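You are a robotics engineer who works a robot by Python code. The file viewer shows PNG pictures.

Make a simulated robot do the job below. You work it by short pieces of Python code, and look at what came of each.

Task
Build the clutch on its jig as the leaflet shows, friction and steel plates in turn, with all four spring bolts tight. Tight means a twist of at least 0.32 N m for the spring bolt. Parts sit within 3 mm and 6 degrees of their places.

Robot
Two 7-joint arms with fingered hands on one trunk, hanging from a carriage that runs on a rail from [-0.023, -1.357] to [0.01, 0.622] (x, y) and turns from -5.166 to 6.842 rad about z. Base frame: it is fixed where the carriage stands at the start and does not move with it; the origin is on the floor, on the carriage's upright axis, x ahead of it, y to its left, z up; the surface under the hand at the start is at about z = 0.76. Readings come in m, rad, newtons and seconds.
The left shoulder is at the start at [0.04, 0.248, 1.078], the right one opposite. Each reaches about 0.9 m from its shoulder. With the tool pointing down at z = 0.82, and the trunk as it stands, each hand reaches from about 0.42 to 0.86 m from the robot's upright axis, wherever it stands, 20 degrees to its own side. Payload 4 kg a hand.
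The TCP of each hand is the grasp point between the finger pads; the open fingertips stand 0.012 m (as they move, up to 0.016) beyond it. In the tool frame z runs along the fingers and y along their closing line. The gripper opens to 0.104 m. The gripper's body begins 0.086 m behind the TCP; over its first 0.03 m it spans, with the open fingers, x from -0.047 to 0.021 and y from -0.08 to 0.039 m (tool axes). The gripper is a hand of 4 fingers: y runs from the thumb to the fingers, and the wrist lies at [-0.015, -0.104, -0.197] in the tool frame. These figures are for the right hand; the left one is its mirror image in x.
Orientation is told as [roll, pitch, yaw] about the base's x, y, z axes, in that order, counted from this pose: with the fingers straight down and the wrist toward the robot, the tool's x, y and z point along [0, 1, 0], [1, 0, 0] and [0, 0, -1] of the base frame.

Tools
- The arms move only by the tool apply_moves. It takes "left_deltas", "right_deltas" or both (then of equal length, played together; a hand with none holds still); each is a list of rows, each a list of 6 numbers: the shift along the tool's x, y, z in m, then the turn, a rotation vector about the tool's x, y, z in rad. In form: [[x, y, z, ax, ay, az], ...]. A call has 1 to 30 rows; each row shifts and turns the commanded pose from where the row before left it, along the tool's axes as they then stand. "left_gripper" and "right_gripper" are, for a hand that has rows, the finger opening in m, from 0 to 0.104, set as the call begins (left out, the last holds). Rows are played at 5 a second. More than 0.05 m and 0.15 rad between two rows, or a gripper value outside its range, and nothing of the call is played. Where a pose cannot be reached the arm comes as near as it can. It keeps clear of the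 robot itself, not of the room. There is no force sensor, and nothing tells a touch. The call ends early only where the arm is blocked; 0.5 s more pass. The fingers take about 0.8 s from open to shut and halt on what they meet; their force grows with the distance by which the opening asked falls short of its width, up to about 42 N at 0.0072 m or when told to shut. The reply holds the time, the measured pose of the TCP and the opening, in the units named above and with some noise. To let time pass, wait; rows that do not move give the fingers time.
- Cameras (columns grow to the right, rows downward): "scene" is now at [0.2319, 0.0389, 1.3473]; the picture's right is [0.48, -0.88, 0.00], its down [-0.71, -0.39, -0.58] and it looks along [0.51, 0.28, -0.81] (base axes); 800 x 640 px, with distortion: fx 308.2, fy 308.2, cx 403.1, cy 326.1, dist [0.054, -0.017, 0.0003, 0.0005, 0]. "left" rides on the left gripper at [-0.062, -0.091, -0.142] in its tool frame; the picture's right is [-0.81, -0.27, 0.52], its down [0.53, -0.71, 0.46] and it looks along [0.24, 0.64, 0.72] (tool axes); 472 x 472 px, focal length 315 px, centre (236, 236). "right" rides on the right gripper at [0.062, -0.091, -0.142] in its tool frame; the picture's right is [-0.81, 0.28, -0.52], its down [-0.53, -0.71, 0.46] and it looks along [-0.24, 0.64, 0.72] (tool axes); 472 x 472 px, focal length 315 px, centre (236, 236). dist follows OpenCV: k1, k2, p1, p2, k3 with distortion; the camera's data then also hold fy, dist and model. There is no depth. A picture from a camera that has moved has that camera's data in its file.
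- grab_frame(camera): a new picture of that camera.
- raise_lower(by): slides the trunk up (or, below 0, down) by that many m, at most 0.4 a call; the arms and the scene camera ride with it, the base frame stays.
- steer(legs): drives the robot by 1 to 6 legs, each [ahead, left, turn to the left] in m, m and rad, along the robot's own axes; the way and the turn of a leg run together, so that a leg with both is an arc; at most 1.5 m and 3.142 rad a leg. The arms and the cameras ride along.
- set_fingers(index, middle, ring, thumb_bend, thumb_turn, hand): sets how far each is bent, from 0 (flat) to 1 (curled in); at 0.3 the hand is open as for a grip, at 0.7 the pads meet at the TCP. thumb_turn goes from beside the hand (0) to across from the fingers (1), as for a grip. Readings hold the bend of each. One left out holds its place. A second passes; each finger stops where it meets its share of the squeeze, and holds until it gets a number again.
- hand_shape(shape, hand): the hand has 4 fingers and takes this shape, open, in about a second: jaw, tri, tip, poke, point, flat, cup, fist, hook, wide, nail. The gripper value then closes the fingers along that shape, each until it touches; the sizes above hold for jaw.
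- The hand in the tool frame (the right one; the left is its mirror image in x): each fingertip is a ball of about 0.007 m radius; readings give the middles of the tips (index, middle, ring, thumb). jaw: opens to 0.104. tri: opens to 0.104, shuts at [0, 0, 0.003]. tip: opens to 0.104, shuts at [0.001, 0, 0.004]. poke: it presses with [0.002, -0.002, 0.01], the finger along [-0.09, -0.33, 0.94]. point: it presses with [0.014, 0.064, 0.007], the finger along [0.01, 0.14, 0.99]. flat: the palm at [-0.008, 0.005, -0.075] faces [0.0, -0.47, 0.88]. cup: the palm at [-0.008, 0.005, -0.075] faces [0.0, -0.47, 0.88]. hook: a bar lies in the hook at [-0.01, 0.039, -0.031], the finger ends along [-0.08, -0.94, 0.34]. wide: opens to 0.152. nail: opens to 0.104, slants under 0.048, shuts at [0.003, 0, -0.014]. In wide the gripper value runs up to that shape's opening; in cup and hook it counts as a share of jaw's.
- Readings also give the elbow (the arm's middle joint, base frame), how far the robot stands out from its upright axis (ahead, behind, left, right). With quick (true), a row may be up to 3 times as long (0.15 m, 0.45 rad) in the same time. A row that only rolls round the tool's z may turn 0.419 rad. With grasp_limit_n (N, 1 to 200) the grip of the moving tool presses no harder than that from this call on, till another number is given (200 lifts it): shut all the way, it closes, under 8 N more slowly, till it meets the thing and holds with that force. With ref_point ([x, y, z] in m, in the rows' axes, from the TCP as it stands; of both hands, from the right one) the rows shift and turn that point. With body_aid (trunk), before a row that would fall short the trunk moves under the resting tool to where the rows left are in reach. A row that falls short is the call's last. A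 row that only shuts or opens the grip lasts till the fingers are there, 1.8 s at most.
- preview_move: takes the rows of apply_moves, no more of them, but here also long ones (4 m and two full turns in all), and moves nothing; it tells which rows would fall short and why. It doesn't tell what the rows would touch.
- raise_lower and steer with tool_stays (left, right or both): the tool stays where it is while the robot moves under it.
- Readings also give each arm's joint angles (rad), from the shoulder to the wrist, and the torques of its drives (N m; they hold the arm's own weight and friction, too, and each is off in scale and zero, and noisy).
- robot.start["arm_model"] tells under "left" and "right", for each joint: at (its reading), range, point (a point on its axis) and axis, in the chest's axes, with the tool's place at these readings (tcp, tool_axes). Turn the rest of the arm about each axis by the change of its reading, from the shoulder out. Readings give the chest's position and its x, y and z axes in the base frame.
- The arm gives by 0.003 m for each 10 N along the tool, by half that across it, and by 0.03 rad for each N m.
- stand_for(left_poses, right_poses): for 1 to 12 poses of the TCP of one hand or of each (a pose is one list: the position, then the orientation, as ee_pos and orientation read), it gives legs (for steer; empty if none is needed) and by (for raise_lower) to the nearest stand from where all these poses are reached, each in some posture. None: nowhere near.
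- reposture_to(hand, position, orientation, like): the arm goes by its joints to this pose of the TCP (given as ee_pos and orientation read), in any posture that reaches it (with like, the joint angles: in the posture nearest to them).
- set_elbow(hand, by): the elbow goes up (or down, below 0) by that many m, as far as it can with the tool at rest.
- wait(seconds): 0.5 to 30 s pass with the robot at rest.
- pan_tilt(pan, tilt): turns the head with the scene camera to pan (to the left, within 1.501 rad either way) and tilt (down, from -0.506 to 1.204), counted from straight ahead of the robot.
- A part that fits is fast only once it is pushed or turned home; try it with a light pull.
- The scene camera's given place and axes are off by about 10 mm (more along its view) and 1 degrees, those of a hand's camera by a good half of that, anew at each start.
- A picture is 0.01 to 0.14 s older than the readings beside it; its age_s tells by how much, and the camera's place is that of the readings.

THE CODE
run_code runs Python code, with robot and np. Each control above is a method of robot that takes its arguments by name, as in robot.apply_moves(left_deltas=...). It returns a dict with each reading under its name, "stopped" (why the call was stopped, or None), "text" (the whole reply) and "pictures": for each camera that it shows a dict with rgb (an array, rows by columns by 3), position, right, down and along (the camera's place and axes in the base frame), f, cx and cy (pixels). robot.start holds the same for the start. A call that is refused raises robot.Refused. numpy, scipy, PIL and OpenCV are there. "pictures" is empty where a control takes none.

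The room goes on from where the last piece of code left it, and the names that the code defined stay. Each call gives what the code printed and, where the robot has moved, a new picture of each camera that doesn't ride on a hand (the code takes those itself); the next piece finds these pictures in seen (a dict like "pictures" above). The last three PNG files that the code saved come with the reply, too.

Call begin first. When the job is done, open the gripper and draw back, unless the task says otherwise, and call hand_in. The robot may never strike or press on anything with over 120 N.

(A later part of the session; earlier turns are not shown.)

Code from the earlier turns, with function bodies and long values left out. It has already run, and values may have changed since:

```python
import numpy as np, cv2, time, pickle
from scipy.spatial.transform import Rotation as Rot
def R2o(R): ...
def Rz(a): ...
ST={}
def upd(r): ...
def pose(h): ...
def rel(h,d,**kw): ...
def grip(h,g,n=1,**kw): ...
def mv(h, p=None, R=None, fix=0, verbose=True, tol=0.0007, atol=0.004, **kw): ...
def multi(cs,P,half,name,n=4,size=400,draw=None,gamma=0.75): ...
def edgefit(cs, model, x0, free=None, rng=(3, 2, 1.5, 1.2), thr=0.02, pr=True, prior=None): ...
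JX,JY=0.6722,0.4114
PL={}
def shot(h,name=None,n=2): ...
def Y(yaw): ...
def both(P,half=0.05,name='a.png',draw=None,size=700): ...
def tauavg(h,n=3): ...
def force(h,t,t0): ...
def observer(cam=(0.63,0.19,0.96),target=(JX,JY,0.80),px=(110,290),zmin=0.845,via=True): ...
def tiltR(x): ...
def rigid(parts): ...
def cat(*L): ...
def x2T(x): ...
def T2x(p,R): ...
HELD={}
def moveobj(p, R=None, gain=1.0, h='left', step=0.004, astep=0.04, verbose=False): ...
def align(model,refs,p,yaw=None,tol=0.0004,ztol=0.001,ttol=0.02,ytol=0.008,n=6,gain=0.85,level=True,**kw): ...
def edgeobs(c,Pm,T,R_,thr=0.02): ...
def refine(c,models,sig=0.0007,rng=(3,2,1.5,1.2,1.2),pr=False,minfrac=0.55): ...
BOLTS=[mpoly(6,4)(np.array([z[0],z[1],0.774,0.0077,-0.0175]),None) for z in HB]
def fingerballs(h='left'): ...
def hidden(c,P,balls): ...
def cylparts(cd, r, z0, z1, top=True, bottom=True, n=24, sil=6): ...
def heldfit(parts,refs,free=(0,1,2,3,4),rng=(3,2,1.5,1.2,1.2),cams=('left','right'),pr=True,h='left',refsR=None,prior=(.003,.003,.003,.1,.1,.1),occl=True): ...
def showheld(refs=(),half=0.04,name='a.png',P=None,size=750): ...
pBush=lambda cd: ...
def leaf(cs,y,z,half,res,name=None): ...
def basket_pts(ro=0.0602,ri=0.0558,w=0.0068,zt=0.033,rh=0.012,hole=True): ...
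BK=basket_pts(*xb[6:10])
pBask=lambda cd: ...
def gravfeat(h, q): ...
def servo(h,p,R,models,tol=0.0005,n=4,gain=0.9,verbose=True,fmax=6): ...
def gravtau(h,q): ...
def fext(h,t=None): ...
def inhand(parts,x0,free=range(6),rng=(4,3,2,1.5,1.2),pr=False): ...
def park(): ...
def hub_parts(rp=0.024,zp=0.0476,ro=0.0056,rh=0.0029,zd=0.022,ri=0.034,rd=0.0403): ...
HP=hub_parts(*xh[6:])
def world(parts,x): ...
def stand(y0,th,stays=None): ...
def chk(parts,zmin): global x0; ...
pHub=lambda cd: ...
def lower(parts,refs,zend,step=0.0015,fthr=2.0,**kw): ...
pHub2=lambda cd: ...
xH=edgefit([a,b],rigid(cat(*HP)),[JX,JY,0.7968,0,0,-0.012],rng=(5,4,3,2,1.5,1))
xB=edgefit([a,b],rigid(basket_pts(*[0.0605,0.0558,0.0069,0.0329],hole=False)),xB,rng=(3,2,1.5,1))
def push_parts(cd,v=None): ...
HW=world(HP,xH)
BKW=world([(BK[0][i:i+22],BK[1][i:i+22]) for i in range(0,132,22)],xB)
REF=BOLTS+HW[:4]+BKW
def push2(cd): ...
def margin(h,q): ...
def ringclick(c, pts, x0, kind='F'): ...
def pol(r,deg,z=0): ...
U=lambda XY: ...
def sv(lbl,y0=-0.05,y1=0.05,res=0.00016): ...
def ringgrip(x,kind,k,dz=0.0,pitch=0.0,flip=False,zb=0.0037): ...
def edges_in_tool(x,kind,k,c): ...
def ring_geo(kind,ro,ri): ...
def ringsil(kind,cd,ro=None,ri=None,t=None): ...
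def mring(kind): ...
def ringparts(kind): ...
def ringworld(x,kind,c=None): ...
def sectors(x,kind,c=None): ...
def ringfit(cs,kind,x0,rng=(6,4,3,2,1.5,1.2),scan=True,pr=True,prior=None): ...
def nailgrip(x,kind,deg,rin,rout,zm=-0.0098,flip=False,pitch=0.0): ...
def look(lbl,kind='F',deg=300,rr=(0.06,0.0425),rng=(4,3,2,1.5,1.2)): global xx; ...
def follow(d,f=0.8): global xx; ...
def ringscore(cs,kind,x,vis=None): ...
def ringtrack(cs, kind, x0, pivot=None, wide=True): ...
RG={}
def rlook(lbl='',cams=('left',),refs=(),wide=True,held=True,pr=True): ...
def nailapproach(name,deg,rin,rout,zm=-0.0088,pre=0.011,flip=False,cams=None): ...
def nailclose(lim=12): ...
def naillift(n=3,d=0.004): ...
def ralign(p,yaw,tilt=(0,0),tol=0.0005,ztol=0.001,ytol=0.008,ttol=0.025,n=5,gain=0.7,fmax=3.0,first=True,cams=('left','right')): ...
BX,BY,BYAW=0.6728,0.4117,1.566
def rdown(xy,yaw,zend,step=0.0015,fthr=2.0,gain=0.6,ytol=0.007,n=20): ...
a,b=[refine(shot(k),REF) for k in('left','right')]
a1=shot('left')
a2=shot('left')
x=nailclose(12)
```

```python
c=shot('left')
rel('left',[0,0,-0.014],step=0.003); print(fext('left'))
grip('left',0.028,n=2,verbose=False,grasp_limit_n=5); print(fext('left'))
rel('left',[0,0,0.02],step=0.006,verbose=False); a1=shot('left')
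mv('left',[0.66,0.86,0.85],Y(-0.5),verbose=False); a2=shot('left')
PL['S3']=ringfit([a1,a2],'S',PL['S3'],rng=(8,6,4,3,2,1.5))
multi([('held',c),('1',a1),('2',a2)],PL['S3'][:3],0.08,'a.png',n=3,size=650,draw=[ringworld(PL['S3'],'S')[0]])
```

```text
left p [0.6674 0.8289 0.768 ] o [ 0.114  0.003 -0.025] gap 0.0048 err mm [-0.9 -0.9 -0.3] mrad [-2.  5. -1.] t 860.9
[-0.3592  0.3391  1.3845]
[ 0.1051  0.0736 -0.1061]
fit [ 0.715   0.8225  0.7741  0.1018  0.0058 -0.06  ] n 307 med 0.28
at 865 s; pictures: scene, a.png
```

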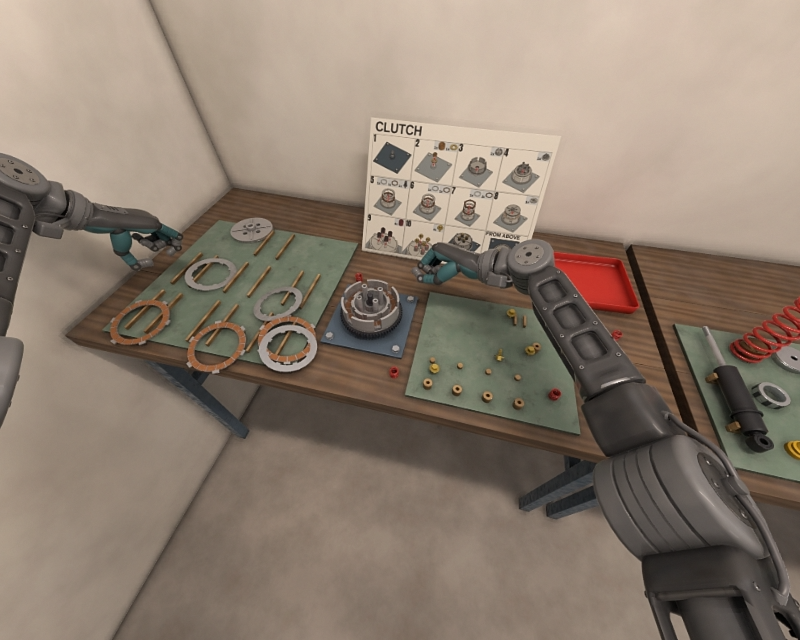

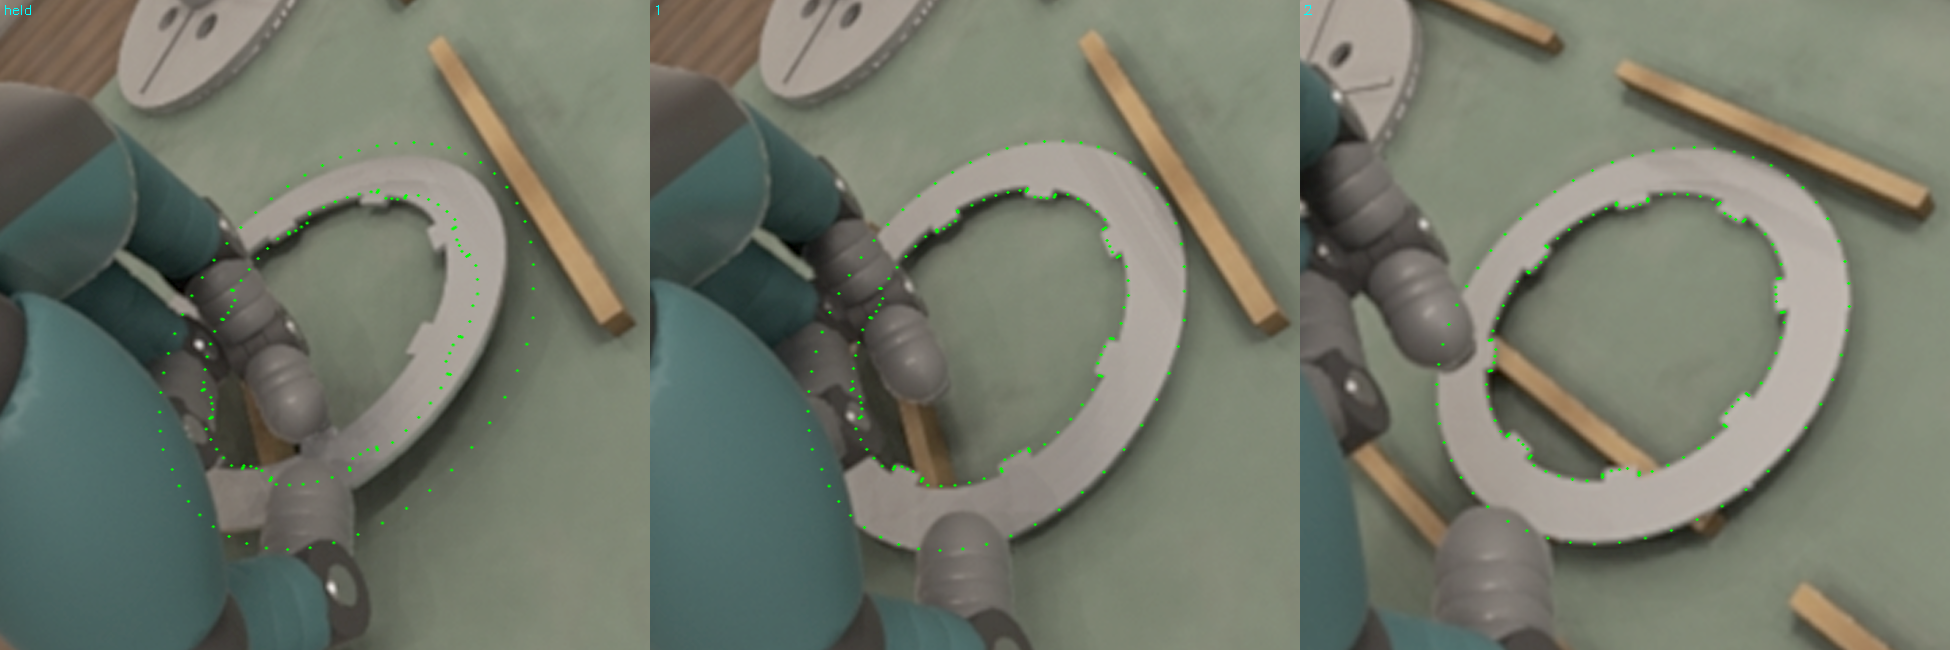

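```python
x=nailapproach('S3',180,0.0383,0.0548,cams=[a1,a2],zm=-0.0098)
x=nailclose(12)
grip('left',0.0,n=2,verbose=False,grasp_limit_n=20); rlook('lim 20')
showheld(half=0.07,size=900)
```

```text
fit [ 0.7142  0.8229  0.7749  0.1028  0.0074 -0.0614] n 609 med 0.5
[0.6683 0.8289 0.7652] [ 0.1022  0.0137 -0.0607]
  servo err mm [-0.3  0.3  8.4] mrad [-1.  3. -3.] F [-0.   0.1 -0.2]
  servo err mm [0.2 1.5 3.8] mrad [-2.  4. -4.] F [-0.6  0.1  0.3]
  servo err mm [-0.5  0.7  1.7] mrad [-1.  4.  8.] F [-0.1  0.1 -0.5]
  servo err mm [-0.3 -0.6  0.4] mrad [10. -4. -3.] F [-0.2  0.1  0.2]
  servo err mm [0.6 0.4 0.5] mrad [-6.  3. -4.] F [ 0.1  0.2 -0.3]
open gap 0.0283 tips [ -1.8  21.3 -13.9  -1.8 -21.5 -15.3] edges [-2.6 -9.7 -9.5 -2.6  6.8 -9.6] x [ 0.7139  0.8228  0.7752  0.1038  0.0061 -0.0657] sc 10.1 F [ 0.1  0.2 -0.3]
0.0190 gap 0.0181 tips [ -3.4  15.1 -14.3  -2.2 -15.4 -15.8] edges [-2.7 -9.2 -8.7 -2.7  7.3 -8.8] x [ 0.7143  0.8231  0.7747  0.1024  0.0016 -0.0641] sc 9.8 F [-0.2 -0.1  0. ]
0.0140 gap 0.0134 tips [ -3.4  13.7 -14.4  -2.1 -14.  -14.1] edges [-2.6 -8.9 -8.2 -2.5  7.6 -8.3] x [ 0.7146  0.8232  0.7742  0.0862  0.0005 -0.0613] sc 9.6 F [-0.1  0.1  0.5]
0.0100 gap 0.0119 tips [ -3.   12.7 -13.6  -1.4 -11.9 -16.3] edges [-3.  -8.9 -8.6 -2.8  7.6 -8.6] x [ 0.7146  0.8232  0.7745  0.0833  0.0048 -0.0544] sc 9.6 F [ 0.1 -0.2 -0.1]
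0.0060 gap 0.0117 tips [ -3.5  11.6 -14.9  -1.4 -11.9 -16.3] edges [-3.1 -9.  -8.4 -2.9  7.5 -8.5] x [ 0.7146  0.8231  0.7746  0.0835  0.0037 -0.0532] sc 9.6 F [ 0.2 -0.4  0.5]
shut gap 0.0117 tips [ -3.5  11.6 -14.9  -1.4 -11.9 -16.3] edges [-3.1 -9.  -8.3 -2.9  7.5 -8.4] x [ 0.7146  0.8232  0.7744  0.0789  0.0047 -0.0522] sc 9.4 F [ 0.2 -0.3  0.6]
lim 20 gap 0.0117 tips [ -3.5  11.6 -14.9  -1.4 -11.9 -16.3] edges [-3.  -8.9 -8.  -2.8  7.6 -8.1] x [ 0.7147  0.8232  0.7742  0.0756  0.0024 -0.053 ] sc 9.4 F [ 0.2 -0.3  0.5]
at 878 s; pictures: scene, a.png
```

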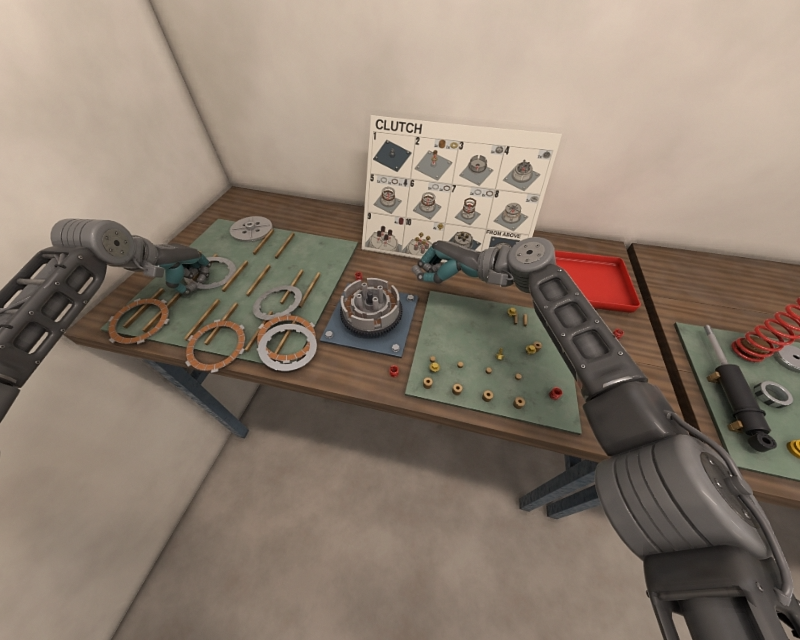

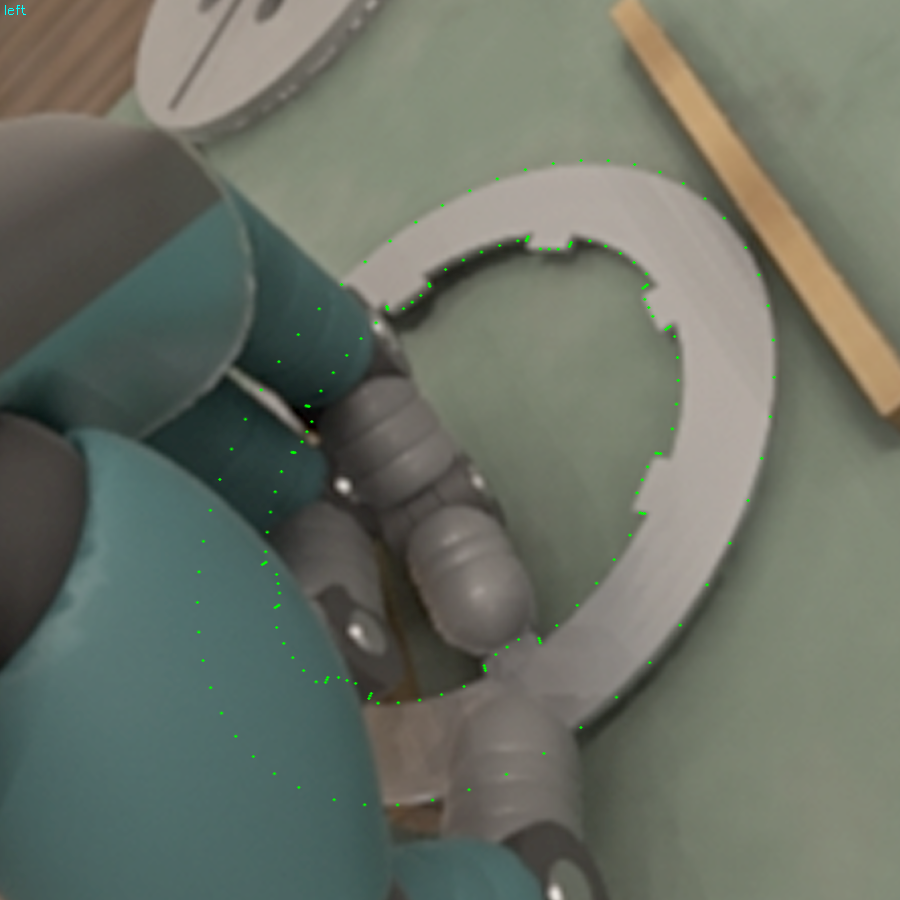

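```python
naillift(5)
for i in range(3):
    upd(robot.wait(seconds=1.0)); rlook('wait')
showheld(half=0.07,size=900)
```

```text
up gap 0.0116 tips [ -3.   12.9 -14.2  -1.4 -11.9 -16.3] edges [-2.5 -8.6 -7.3 -2.4  7.9 -7.2] x [ 0.7156  0.8241  0.7751  0.0896  0.0159 -0.0608] sc 9.4 F [ 1.1  0.2 -1.4]
up gap 0.011 tips [ -2.9  12.4 -13.6  -3.4 -11.9 -16.3] edges [-3.1 -8.7 -8.  -2.5  7.8 -6.8] x [ 0.7144  0.8251  0.7776  0.1413  0.0808 -0.0297] sc 8.9 F [-0.2 -0.1 -0.1]
up gap 0.01 tips [ -2.9  12.4 -13.6  -3.4 -11.9 -16.3] edges [-3.5 -8.2 -7.3 -2.   8.1 -5.8] x [0.715  0.8277 0.7796 0.0661 0.0987 0.0375] sc 9.2 F [ 0.6  0.  -1. ]
up gap 0.009 tips [ -4.7  12.  -12.5  -3.3 -10.9 -15.2] edges [-3.8 -8.2 -7.4 -3.   8.1 -5.4] x [ 0.715   0.8255  0.7817  0.0686  0.1326 -0.0068] sc 9.5 F [ 0.3 -0.1 -0.6]
up gap 0.009 tips [ -4.7  12.  -12.5  -3.8 -10.5 -15.6] edges [-3.7 -8.1 -7.2 -2.9  8.3 -5.1] x [ 0.7154  0.8252  0.7851  0.0666  0.1366 -0.0099] sc 9.3 F [-0.4  0.1 -0.3]
wait gap 0.0091 tips [ -4.7  12.  -12.5  -2.7 -11.3 -15. ] edges [-4.  -8.4 -7.6 -2.6  8.  -5.7] x [0.7148 0.8267 0.786  0.0759 0.1213 0.0261] sc 9.4 F [-0.  -0.1 -0.5]
wait gap 0.0091 tips [ -4.7  12.  -12.5  -2.7 -11.3 -15. ] edges [-4.1 -8.5 -7.7 -2.7  7.8 -5.9] x [0.7147 0.8266 0.7861 0.0747 0.1218 0.0267] sc 9.3 F [-0.1  0.  -0.5]
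wait gap 0.0089 tips [ -4.1   8.9 -16.6  -2.1 -11.3 -15.6] edges [-4.1 -7.3 -1.1 -3.6  9.2  0.4] x [ 0.7161  0.824   0.7805  0.2042  0.097  -0.0368] sc 6.4 F [-0.3 -0.2 -0.3]
at 885 s; pictures: scene, a.png
```

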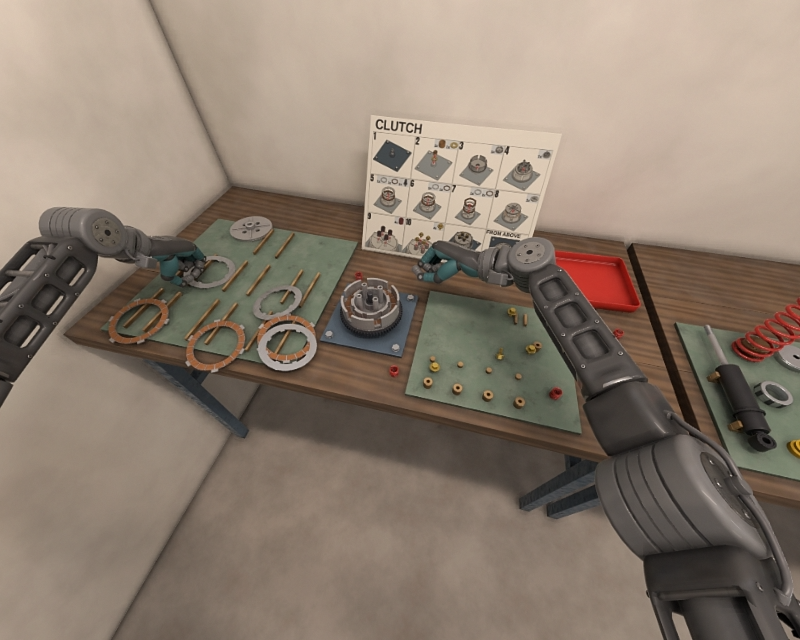

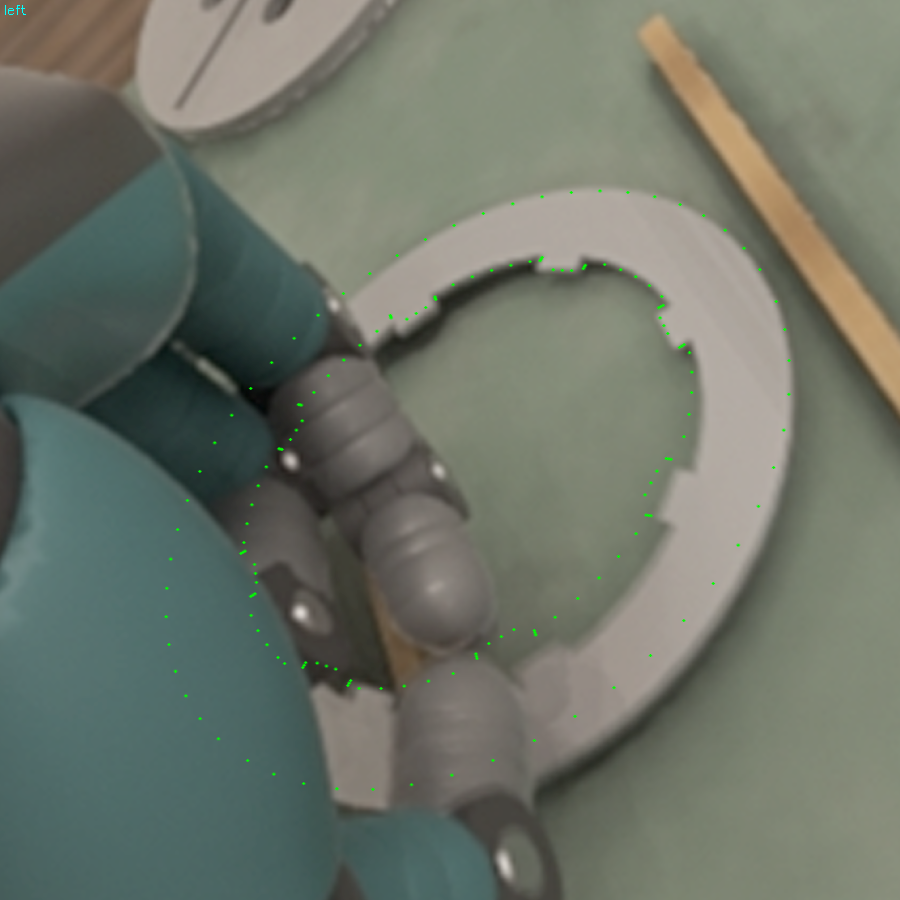

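```python
def refind(name,x0=None,p2=None,show=True):
    grip('left',0.028,n=2,verbose=False,grasp_limit_n=5)
    rel('left',[0,0,max(0.005,0.80-pose('left')[0][2])],step=0.006,verbose=False); a1=shot('left')
    x0=PL[name] if x0 is None else x0
    mv('left',[x0[0]-0.055,x0[1]+0.035,0.85],Y(-0.5),verbose=False); a2=shot('left')
    PL[name]=ringfit([a1,a2],name[0],x0,rng=(8,6,4,3,2,1.5))
    if show: multi([('1',a1),('2',a2)],PL[name][:3],0.08,'b.png',n=2,size=600,draw=[ringworld(PL[name],name[0])[0]])
    return [a1,a2]
vs=refind('S3')
x=nailapproach('S3',180,0.0383,0.0548,cams=vs,zm=-0.0100)
x=nailclose(12)
grip('left',0.0,n=3,verbose=False,grasp_limit_n=200); rlook('lim 200')
upd(robot.wait(seconds=1.0)); rlook('wait')
showheld(half=0.07,size=900)
```

```text
fit [ 0.7166  0.8251  0.7747  0.1013  0.0086 -0.0158] n 306 med 0.42
fit [ 0.7172  0.8252  0.7749  0.1054  0.0052 -0.0171] n 590 med 0.53
[0.6711 0.8293 0.7647] [ 0.1053  0.0069 -0.0167]
  servo err mm [0.2 0.9 8.8] mrad [ 4.  0. -0.] F [-0.7 -0.   0.8]
  servo err mm [1.  0.8 3.2] mrad [ 3. -1.  0.] F [ 0.2 -0.2 -0.2]
  servo err mm [ 0.2 -0.7  0.8] mrad [ 4. -2. -0.] F [ 0.  -0.  -0.1]
  servo err mm [-0.2  0.4  0.1] mrad [ 4.  0. -0.] F [-0.3  0.1  0.4]
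open gap 0.0279 tips [ -2.1  20.4 -13.8  -1.7 -22.1 -15.9] edges [-2.6 -8.6 -9.7 -2.6  7.9 -9.7] x [ 0.7175  0.8248  0.7743  0.0938  0.0047 -0.0168] sc 10.2 F [-0.3  0.1  0.4]
0.0190 gap 0.0195 tips [ -2.3  17.2 -13.   -2.6 -18.2 -15.4] edges [-2.3 -8.1 -9.  -2.4  8.4 -9.1] x [ 0.7178  0.8249  0.774   0.093  -0.0003 -0.0247] sc 10.0 F [-0.1 -0.1  0.4]
0.0140 gap 0.0141 tips [ -2.3  13.4 -13.3  -2.  -15.1 -14.6] edges [-2.4 -8.3 -9.4 -2.5  8.2 -9.4] x [ 0.7176  0.8249  0.7742  0.1006  0.0004 -0.0204] sc 9.7 F [-0.3 -0.   0.4]
0.0100 gap 0.0115 tips [ -3.4  11.8 -13.6  -2.  -12.9 -15.8] edges [-2.4 -8.4 -8.3 -2.4  8.1 -8.4] x [ 0.7172  0.8258  0.7738  0.0957 -0.0023 -0.0212] sc 9.5 F [ 0.8 -0.1  0.7]
0.0060 gap 0.0112 tips [ -3.4  11.8 -13.6  -2.  -12.9 -15.8] edges [-2.6 -8.8 -8.4 -2.6  7.7 -8.5] x [ 0.717   0.8258  0.7738  0.0856  0.0018 -0.0183] sc 9.6 F [ 0.2 -0.5  1.8]
shut gap 0.0112 tips [ -3.4  11.8 -13.6  -2.  -12.9 -15.8] edges [-2.5 -8.8 -8.5 -2.6  7.7 -8.6] x [ 0.7169  0.8258  0.7739  0.085   0.0009 -0.0199] sc 9.4 F [ 0.1 -0.4  1.9]
lim 200 gap 0.0108 tips [ -3.4  11.8 -13.6  -1.9 -11.2 -15.3] edges [-2.5 -8.3 -7.5 -2.6  8.1 -8.4] x [ 0.7172  0.8255  0.7758  0.1243 -0.0497 -0.0218] sc 9.5 F [-0.1 -0.7  2.1]
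wait gap 0.0108 tips [ -3.4  11.8 -13.6  -1.9 -11.2 -15.3] edges [-2.3 -7.9 -7.2 -2.4  8.6 -8.2] x [ 0.7176  0.8256  0.7757  0.1307 -0.0523 -0.0239] sc 9.6 F [-0.3 -0.6  2.7]
at 902 s; pictures: scene, b.png, a.png
```

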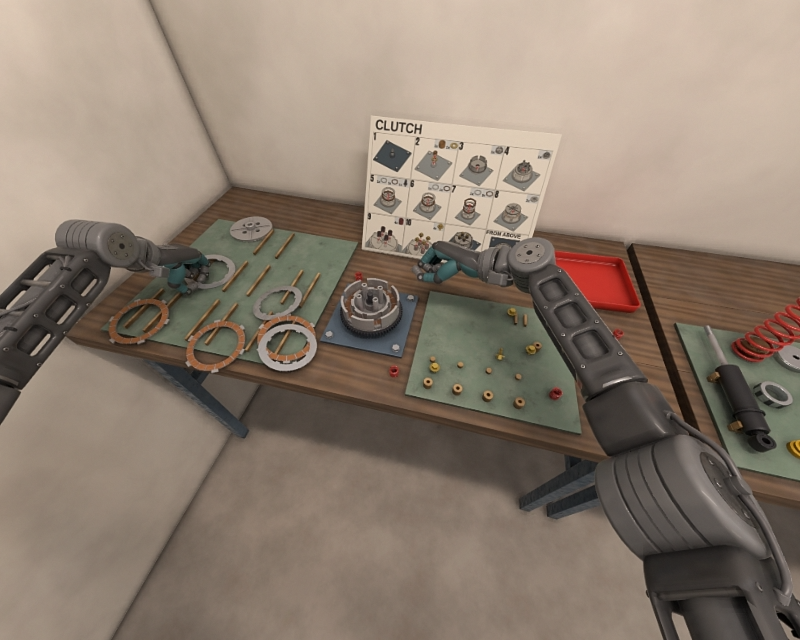

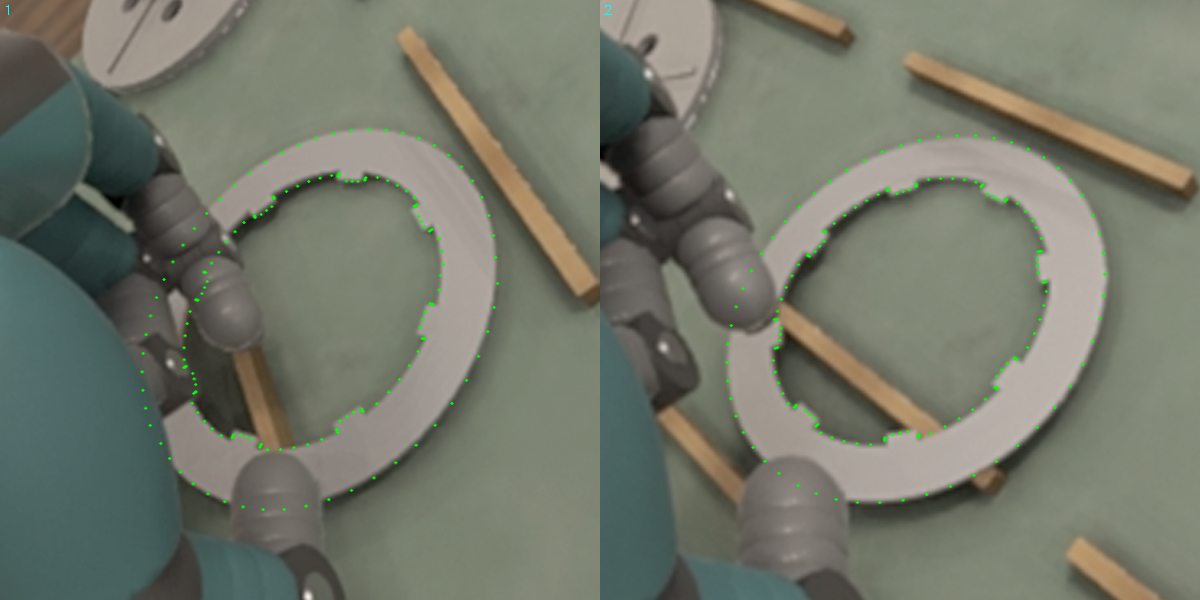

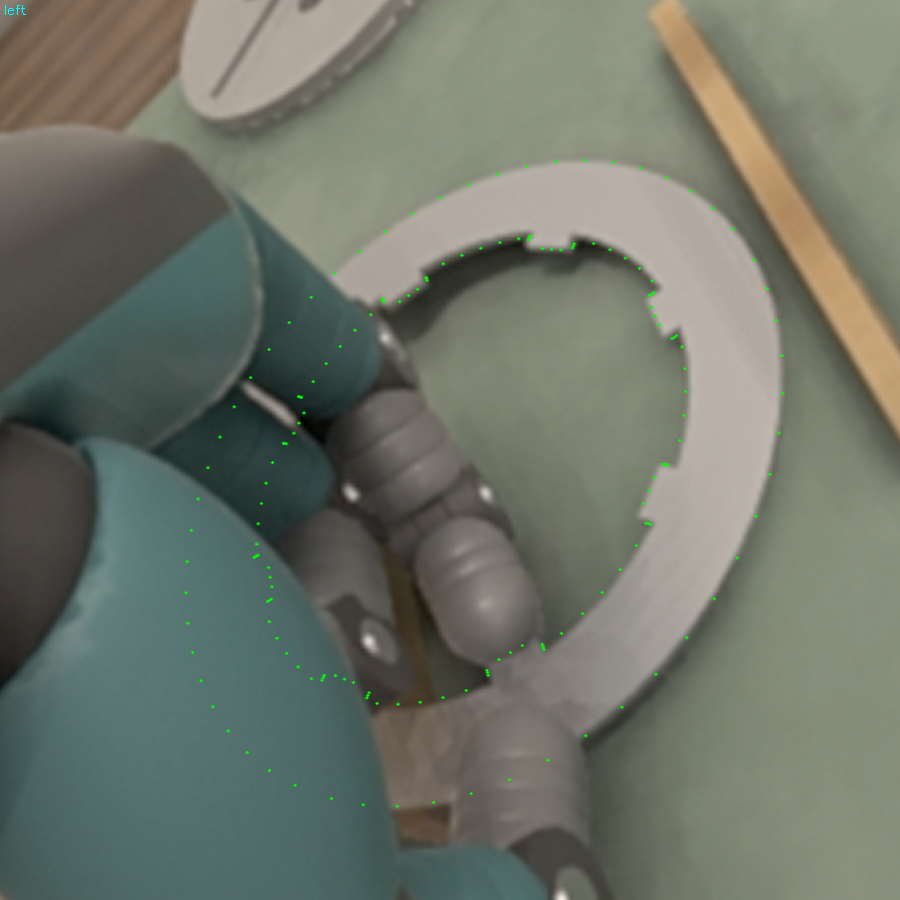

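```python
try:
    naillift(4)
    for i in range(12):
        upd(robot.wait(seconds=1.0)); rlook('wait')
        if abs(RG['E'][:,2]+8).max()>4: break
except RuntimeError as e: print(e)
showheld(half=0.07,size=900)
```

```text
up gap 0.0105 tips [ -3.4  11.8 -13.6  -1.9 -11.2 -15.3] edges [-2.  -8.1 -7.4 -2.4  8.4 -7.5] x [ 0.7164  0.8256  0.775   0.1123 -0.003  -0.0371] sc 9.6 F [ 0.1  0.1 -0.6]
up gap 0.0104 tips [ -3.4  11.8 -13.6  -1.9 -11.2 -15.3] edges [-2.1 -8.1 -7.3 -2.4  8.4 -6.9] x [ 0.7157  0.8249  0.7786  0.1472  0.0268 -0.0372] sc 9.5 F [ 0.9 -0.  -1.5]
up gap 0.0104 tips [ -3.4  11.8 -13.6  -1.9 -11.2 -15.3] edges [-2.1 -8.  -7.3 -2.4  8.5 -6.9] x [ 0.7175  0.8246  0.7836  0.156   0.0254 -0.0376] sc 9.3 F [ 0.2  0.  -0.7]
up gap 0.0102 tips [ -3.4  11.8 -13.6  -1.9 -11.2 -15.3] edges [-2.4 -7.9 -7.8 -2.6  8.5 -6.9] x [ 0.7181  0.8244  0.7858  0.2305  0.0556 -0.0351] sc 9.0 F [ 0.4 -0.1 -0.8]
wait gap 0.0102 tips [ -3.4  11.8 -13.6  -1.9 -11.2 -15.3] edges [-2.4 -8.  -7.9 -2.7  8.5 -7. ] x [ 0.7178  0.8243  0.7855  0.2317  0.0571 -0.0351] sc 9.0 F [-0.1  0.1 -0.5]
wait gap 0.0102 tips [ -3.4  11.8 -13.6  -1.9 -11.2 -15.3] edges [-2.4 -7.9 -7.9 -2.6  8.6 -7. ] x [ 0.7179  0.8243  0.7854  0.2319  0.0573 -0.0355] sc 9.0 F [-0.1  0.  -0.6]
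wait gap 0.0102 tips [ -3.4  11.8 -13.6  -1.9 -11.2 -15.3] edges [-2.4 -8.  -8.  -2.7  8.5 -7. ] x [ 0.7178  0.8243  0.7855  0.2311  0.0578 -0.0353] sc 9.0 F [-0.2 -0.1 -0.6]
wait gap 0.0102 tips [ -3.4  11.8 -13.6  -1.9 -11.2 -15.3] edges [-2.4 -8.  -8.  -2.7  8.5 -7.1] x [ 0.7177  0.8243  0.7855  0.2319  0.0578 -0.0352] sc 9.0 F [-0.2  0.1 -0.4]
wait gap 0.0102 tips [ -3.4  11.8 -13.6  -1.9 -11.2 -15.3] edges [-2.4 -8.  -8.  -2.7  8.5 -7.1] x [ 0.7178  0.8243  0.7855  0.2311  0.0578 -0.0352] sc 9.0 F [ 0.  -0.  -0.6]
wait gap 0.01 tips [ -3.4  11.8 -13.6  -2.7 -12.1 -16. ] edges [-3.8 -8.1 -8.  -3.1  8.3 -6.9] x [0.7176 0.8262 0.7853 0.2173 0.0725 0.0258] sc 8.6 F [ 0.  -0.1 -0.4]
wait gap 0.01 tips [ -3.4  11.8 -13.6  -2.7 -12.1 -16. ] edges [-3.9 -8.2 -8.  -3.1  8.2 -7. ] x [0.7175 0.8262 0.7854 0.2208 0.0715 0.0263] sc 8.6 F [ 0.1 -0.  -0.5]
wait gap 0.01 tips [ -3.4  11.8 -13.6  -2.7 -12.1 -16. ] edges [-2.8 -8.  -7.8 -2.9  8.5 -6.6] x [ 0.7177  0.8244  0.7844  0.2203  0.0747 -0.0274] sc 9.3 F [-0.3 -0.1 -0.5]
wait gap 0.01 tips [ -3.4  11.8 -13.6  -2.7 -12.1 -16. ] edges [-2.8 -8.1 -8.  -3.   8.4 -6.7] x [ 0.7177  0.8244  0.7846  0.2218  0.0753 -0.0274] sc 9.3 F [-0.1  0.1 -0.5]
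wait gap 0.0097 tips [ -3.6  11.1 -14.3  -2.8 -12.6 -15.1] edges [-3.4 -9.2 -7.6 -3.3  7.3 -7.6] x [ 0.7166  0.8242  0.7881  0.2212  0.006  -0.0129] sc 8.7 F [ 0.1  0.1 -0.4]
wait gap 0.0097 tips [ -3.6  11.1 -14.3  -2.8 -12.6 -15.1] edges [-3.5 -9.3 -7.7 -3.4  7.2 -7.6] x [ 0.7166  0.8242  0.7882  0.2189  0.0066 -0.0129] sc 8.7 F [-0.2 -0.1 -0.1]
wait gap 0.0097 tips [ -3.6  11.1 -14.3  -2.8 -12.6 -15.1] edges [-3.5 -9.3 -7.8 -3.4  7.2 -7.8] x [ 0.7164  0.8241  0.7882  0.2203  0.0075 -0.0121] sc 8.7 F [-0.1  0.2 -0.6]
at 917 s; pictures: scene, a.png
```

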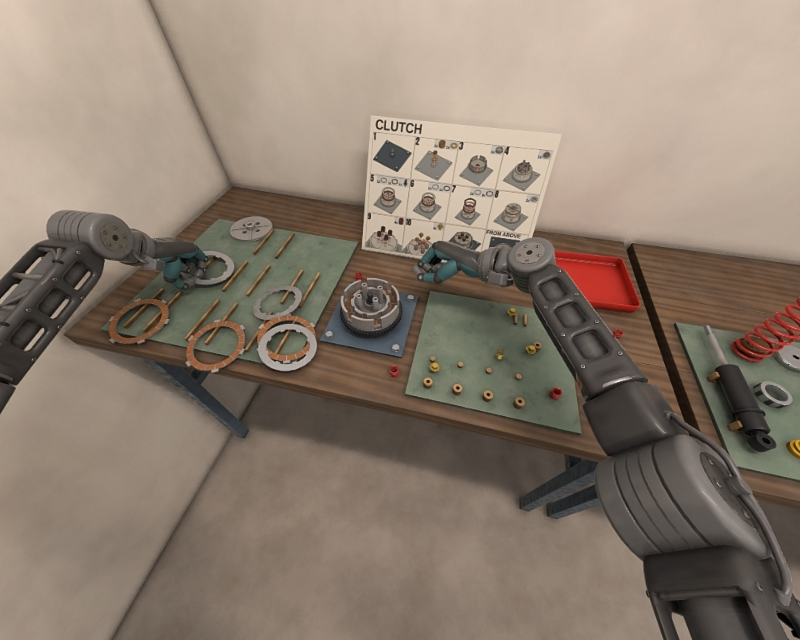

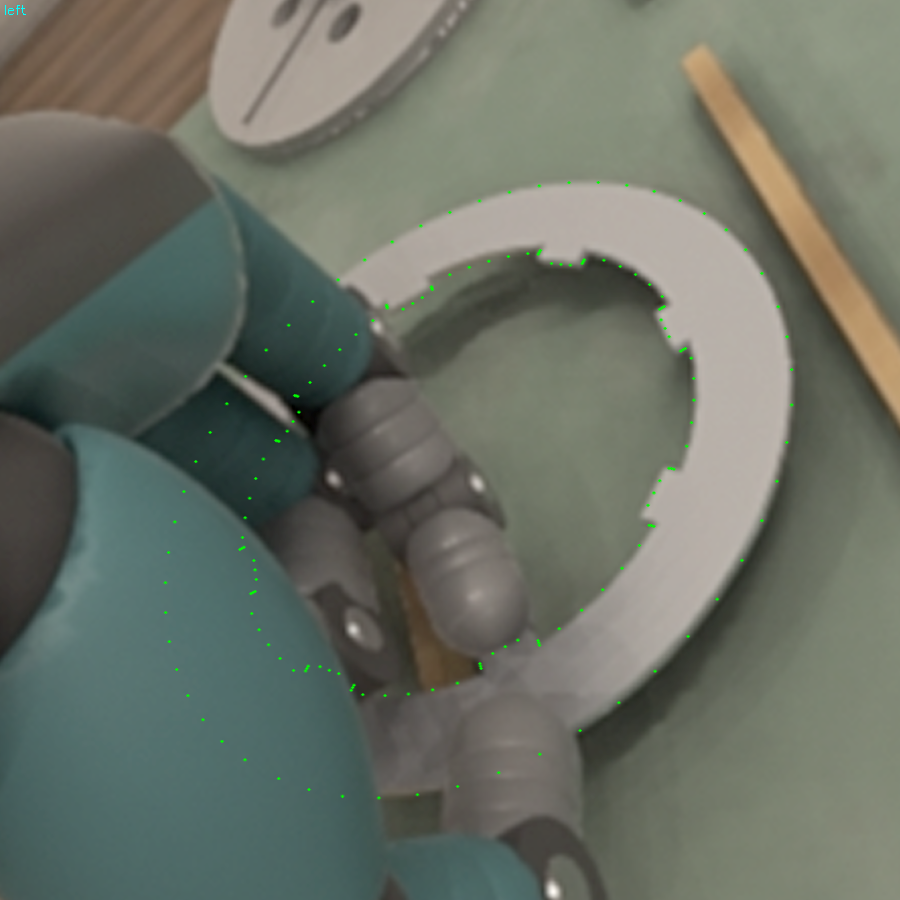

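```python
def refitBH(cs_,pr=True):
    global xB,xH,REF,BKW,HW
    xB=edgefit(cs_,rigid(cat(*BK) if isinstance(BK,list) else BK),xB,free=[0,1,5],rng=(2,1.5,1.2),pr=pr)
    xH=edgefit(cs_,rigid(cat(*HP) if isinstance(HP,list) else HP),xH,free=[0,1,5],rng=(2,1.5,1.2),pr=pr)
print(type(BK),len(BK),type(HP),len(HP),len(BKW),len(HW))
refitBH([a,b])
print([ (len(m[0]),np.round(m[0].mean(0),3)) for m in HW])
rel('left',[0,0,0.088],step=0.011,verbose=False); x=rlook('up')
moveobj([JX,JY+0.01,0.875],Rz(xH[5]),step=0.02)
x=rlook('over',cams=('left','right'),refs=REF)
showheld(REF,half=0.085,P=[JX,JY,0.85],size=900)
```

```text
<class 'tuple'> 2 <class 'list'> 7 6 7
fit [ 0.6728  0.4117  0.7924 -0.0012  0.0002  1.5608] n 261 med 0.22
fit [ 0.6721  0.4115  0.7976  0.0008 -0.0012 -0.0364] n 394 med 0.28
[(28, array([0.689, 0.428, 0.845])), (28, array([0.655, 0.429, 0.845])), (28, array([0.654, 0.395, 0.845])), (28, array([0.688, 0.394, 0.845])), (20, array([0.672, 0.412, 0.816])), (48, array([0.672, 0.412, 0.819])), (40, array([0.672, 0.412, 0.819]))]
up gap 0.0097 tips [ -3.3  12.  -14.1  -2.8 -12.6 -15.1] edges [-2.3 -5.  -0.7 -2.3 11.5 -1.1] x [ 0.7192  0.8247  0.8713  0.1566 -0.021  -0.023 ] sc 7.6 F [-0.  -0.1 -0.8]
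over gap 0.0098 tips [ -3.3  12.  -14.1  -2.8 -12.6 -15.1] edges [-3.2 -6.1 -1.9 -2.9 10.4 -2.3] x [ 0.6745  0.422   0.8779 -0.0267 -0.0002 -0.0089] sc 11.7 F [ 0.2  0.1 -0.9]
at 923 s; pictures: scene, a.png
```

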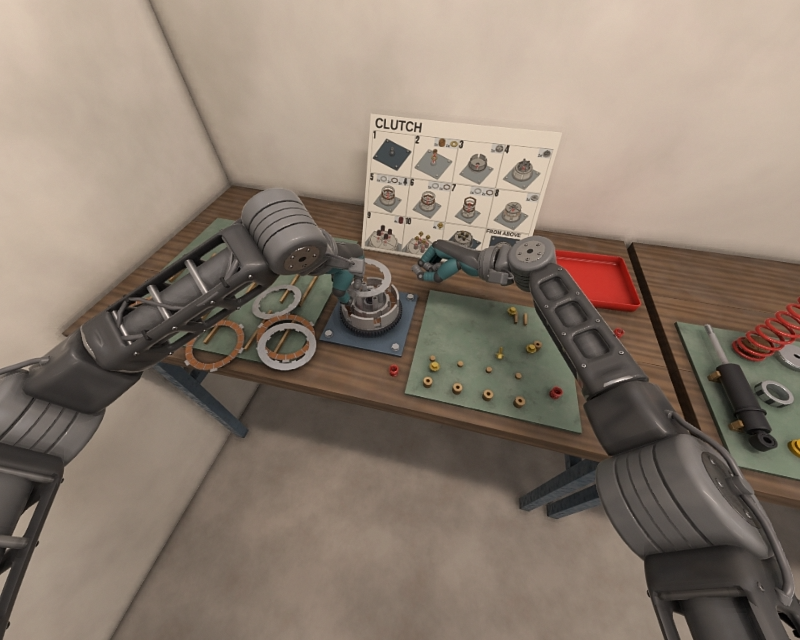

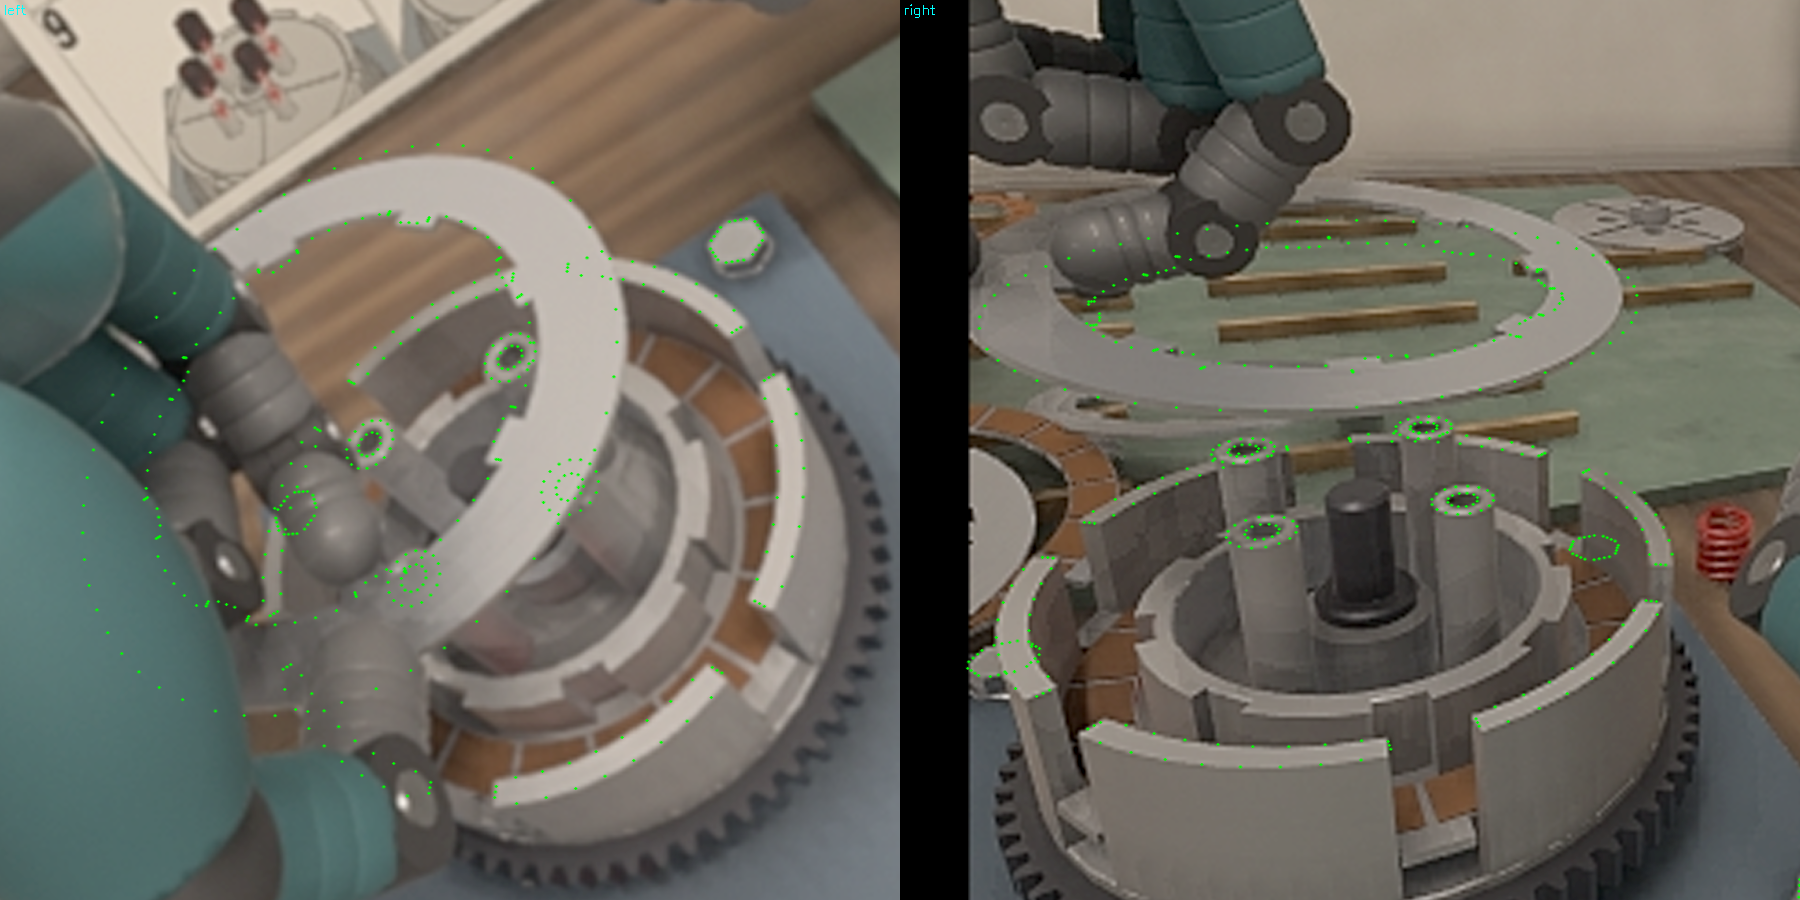

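```python
lib20='''
def mkref():
    global REF,BKW,HW
    P,T=BK; R=tiltR(xB); BKW=list(zip(np.array_split(xB[:3]+P@R.T,6),np.array_split(T@R.T,6)))
    R=tiltR(xH); HW=[(xH[:3]+p@R.T,t@R.T) for p,t in HP]
    REF=BOLTS+HW[:4]+BKW
def nominalT():
    a=np.radians(RG['deg']); u=np.array([np.cos(a),np.sin(a),0]); ty=-u; tz=np.array([0,0,-1.]); Q=np.stack([np.cross(ty,tz),ty,tz],1)
    rm=np.mean(RG['rr']); return np.array([-0.003,rm-0.0005,-0.0086]),Q.T
def rlook(lbl='',cams=('left',),refs=(),wide=True,held=True,pr=True,reseed=False):
    kind=RG['kind']; cs_=[refine(shot(k),refs) if refs else shot(k) for k in cams]; pt,Rt=cs_[0]['tool']
    x0=T2x(pt+Rt@HELD['T'][0],Rt@HELD['T'][1]) if held else HELD['x']; pv=pt+Rt@np.array([-0.003,0,-0.008])
    x,sc=ringtrack(cs_,kind,x0,pv,wide)
    def edg(x):
        p,R=x2T(x); return np.round([Rt.T@(p+R@pol(r,RG['deg'],-0.0008)-pt)*1000 for r in RG['rr']],1)
    E=edg(x)
    if held and wide and (reseed or abs(E[:,2].mean()+7.8)>1.5 or abs(E[:,1].mean()+0.2)>2):
        pn,Rn=nominalT(); pn=pt+Rt@pn; Rn=Rt@Rn
        for roll in (-0.13,0,0.13):
            Q=Rot.from_rotvec(Rt[:,1]*roll).as_matrix(); y=T2x(pv+Q@(pn-pv),Q@Rn)
            y,s2=ringtrack(cs_,kind,y,pv,True)
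            if s2>sc: x,sc=y,s2
        E=edg(x)
    p,R=x2T(x); HELD['T']=(Rt.T@(p-pt),Rt.T@R); HELD['cs']=cs_; HELD['x']=x; RG['E']=E
    for c in cs_: c['pts']=ringsil(kind,R.T@(c['position']-p))
    if pr: print(lbl,'gap',ST['left_finger_gap'],'edges',E.ravel(),'x',np.round(x,4),'sc %.1f'%sc,'F',np.round(fext('left'),1),'t',ST['time_s'])
    return x
'''
open('lib20.py','w').write(lib20);exec(lib20)
old=BKW; mkref(); print([len(m[0]) for m in old],[len(m[0]) for m in BKW],np.abs(np.vstack([m[0] for m in old])-np.vstack([m[0] for m in BKW])).max())
x=rlook('over',cams=('left','right'),refs=REF,reseed=True); print(R2o(pose('left')[1]))
showheld(REF,half=0.085,P=[JX,JY,0.85],size=900)
```

```text
Traceback (most recent call last):
  File "code145", line 30, in <module>
    old=BKW; mkref(); print([len(m[0]) for m in old],[len(m[0]) for m in BKW],np.abs(np.vstack([m[0] for m in old])-np.vstack([m[0] for m in BKW])).max())
                                                                                     ~~~~~~~~~~~~~~~~~~~~~~~~~~~~~~^~~~~~~~~~~~~~~~~~~~~~~~~~~~~~~
ValueError: operands could not be broadcast together with shapes (132,3) (168,3)
at 923 s; pictures: none, as the robot has not moved
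```

```python
xB0=np.array([0.6728,0.4117,0.7924,-0.0012,0.0002,1.566]); R_=tiltR(xB0)
BKL=[((m[0]-xB0[:3])@R_,m[1]@R_) for m in old]
def mkref():
    global REF,BKW,HW
    R=tiltR(xB); BKW=[(xB[:3]+p@R.T,t@R.T) for p,t in BKL]
    R=tiltR(xH); HW=[(xH[:3]+p@R.T,t@R.T) for p,t in HP]
    REF=BOLTS+HW[:4]+BKW
mkref()
x=rlook('over',cams=('left','right'),refs=REF,reseed=True); print(R2o(pose('left')[1]))
showheld(REF,half=0.085,P=[JX,JY,0.85],size=900)
```

```text
over gap 0.0098 edges [-3.2 -8.9 -8.3 -3.2  7.6 -8.2] x [ 0.6717  0.4211  0.8832  0.0983  0.0217 -0.0315] sc 16.9 F [ 0.2  0.1 -0.9] t 923.3
[-0.049  0.02  -0.031]
at 923 s; pictures: a.png
```

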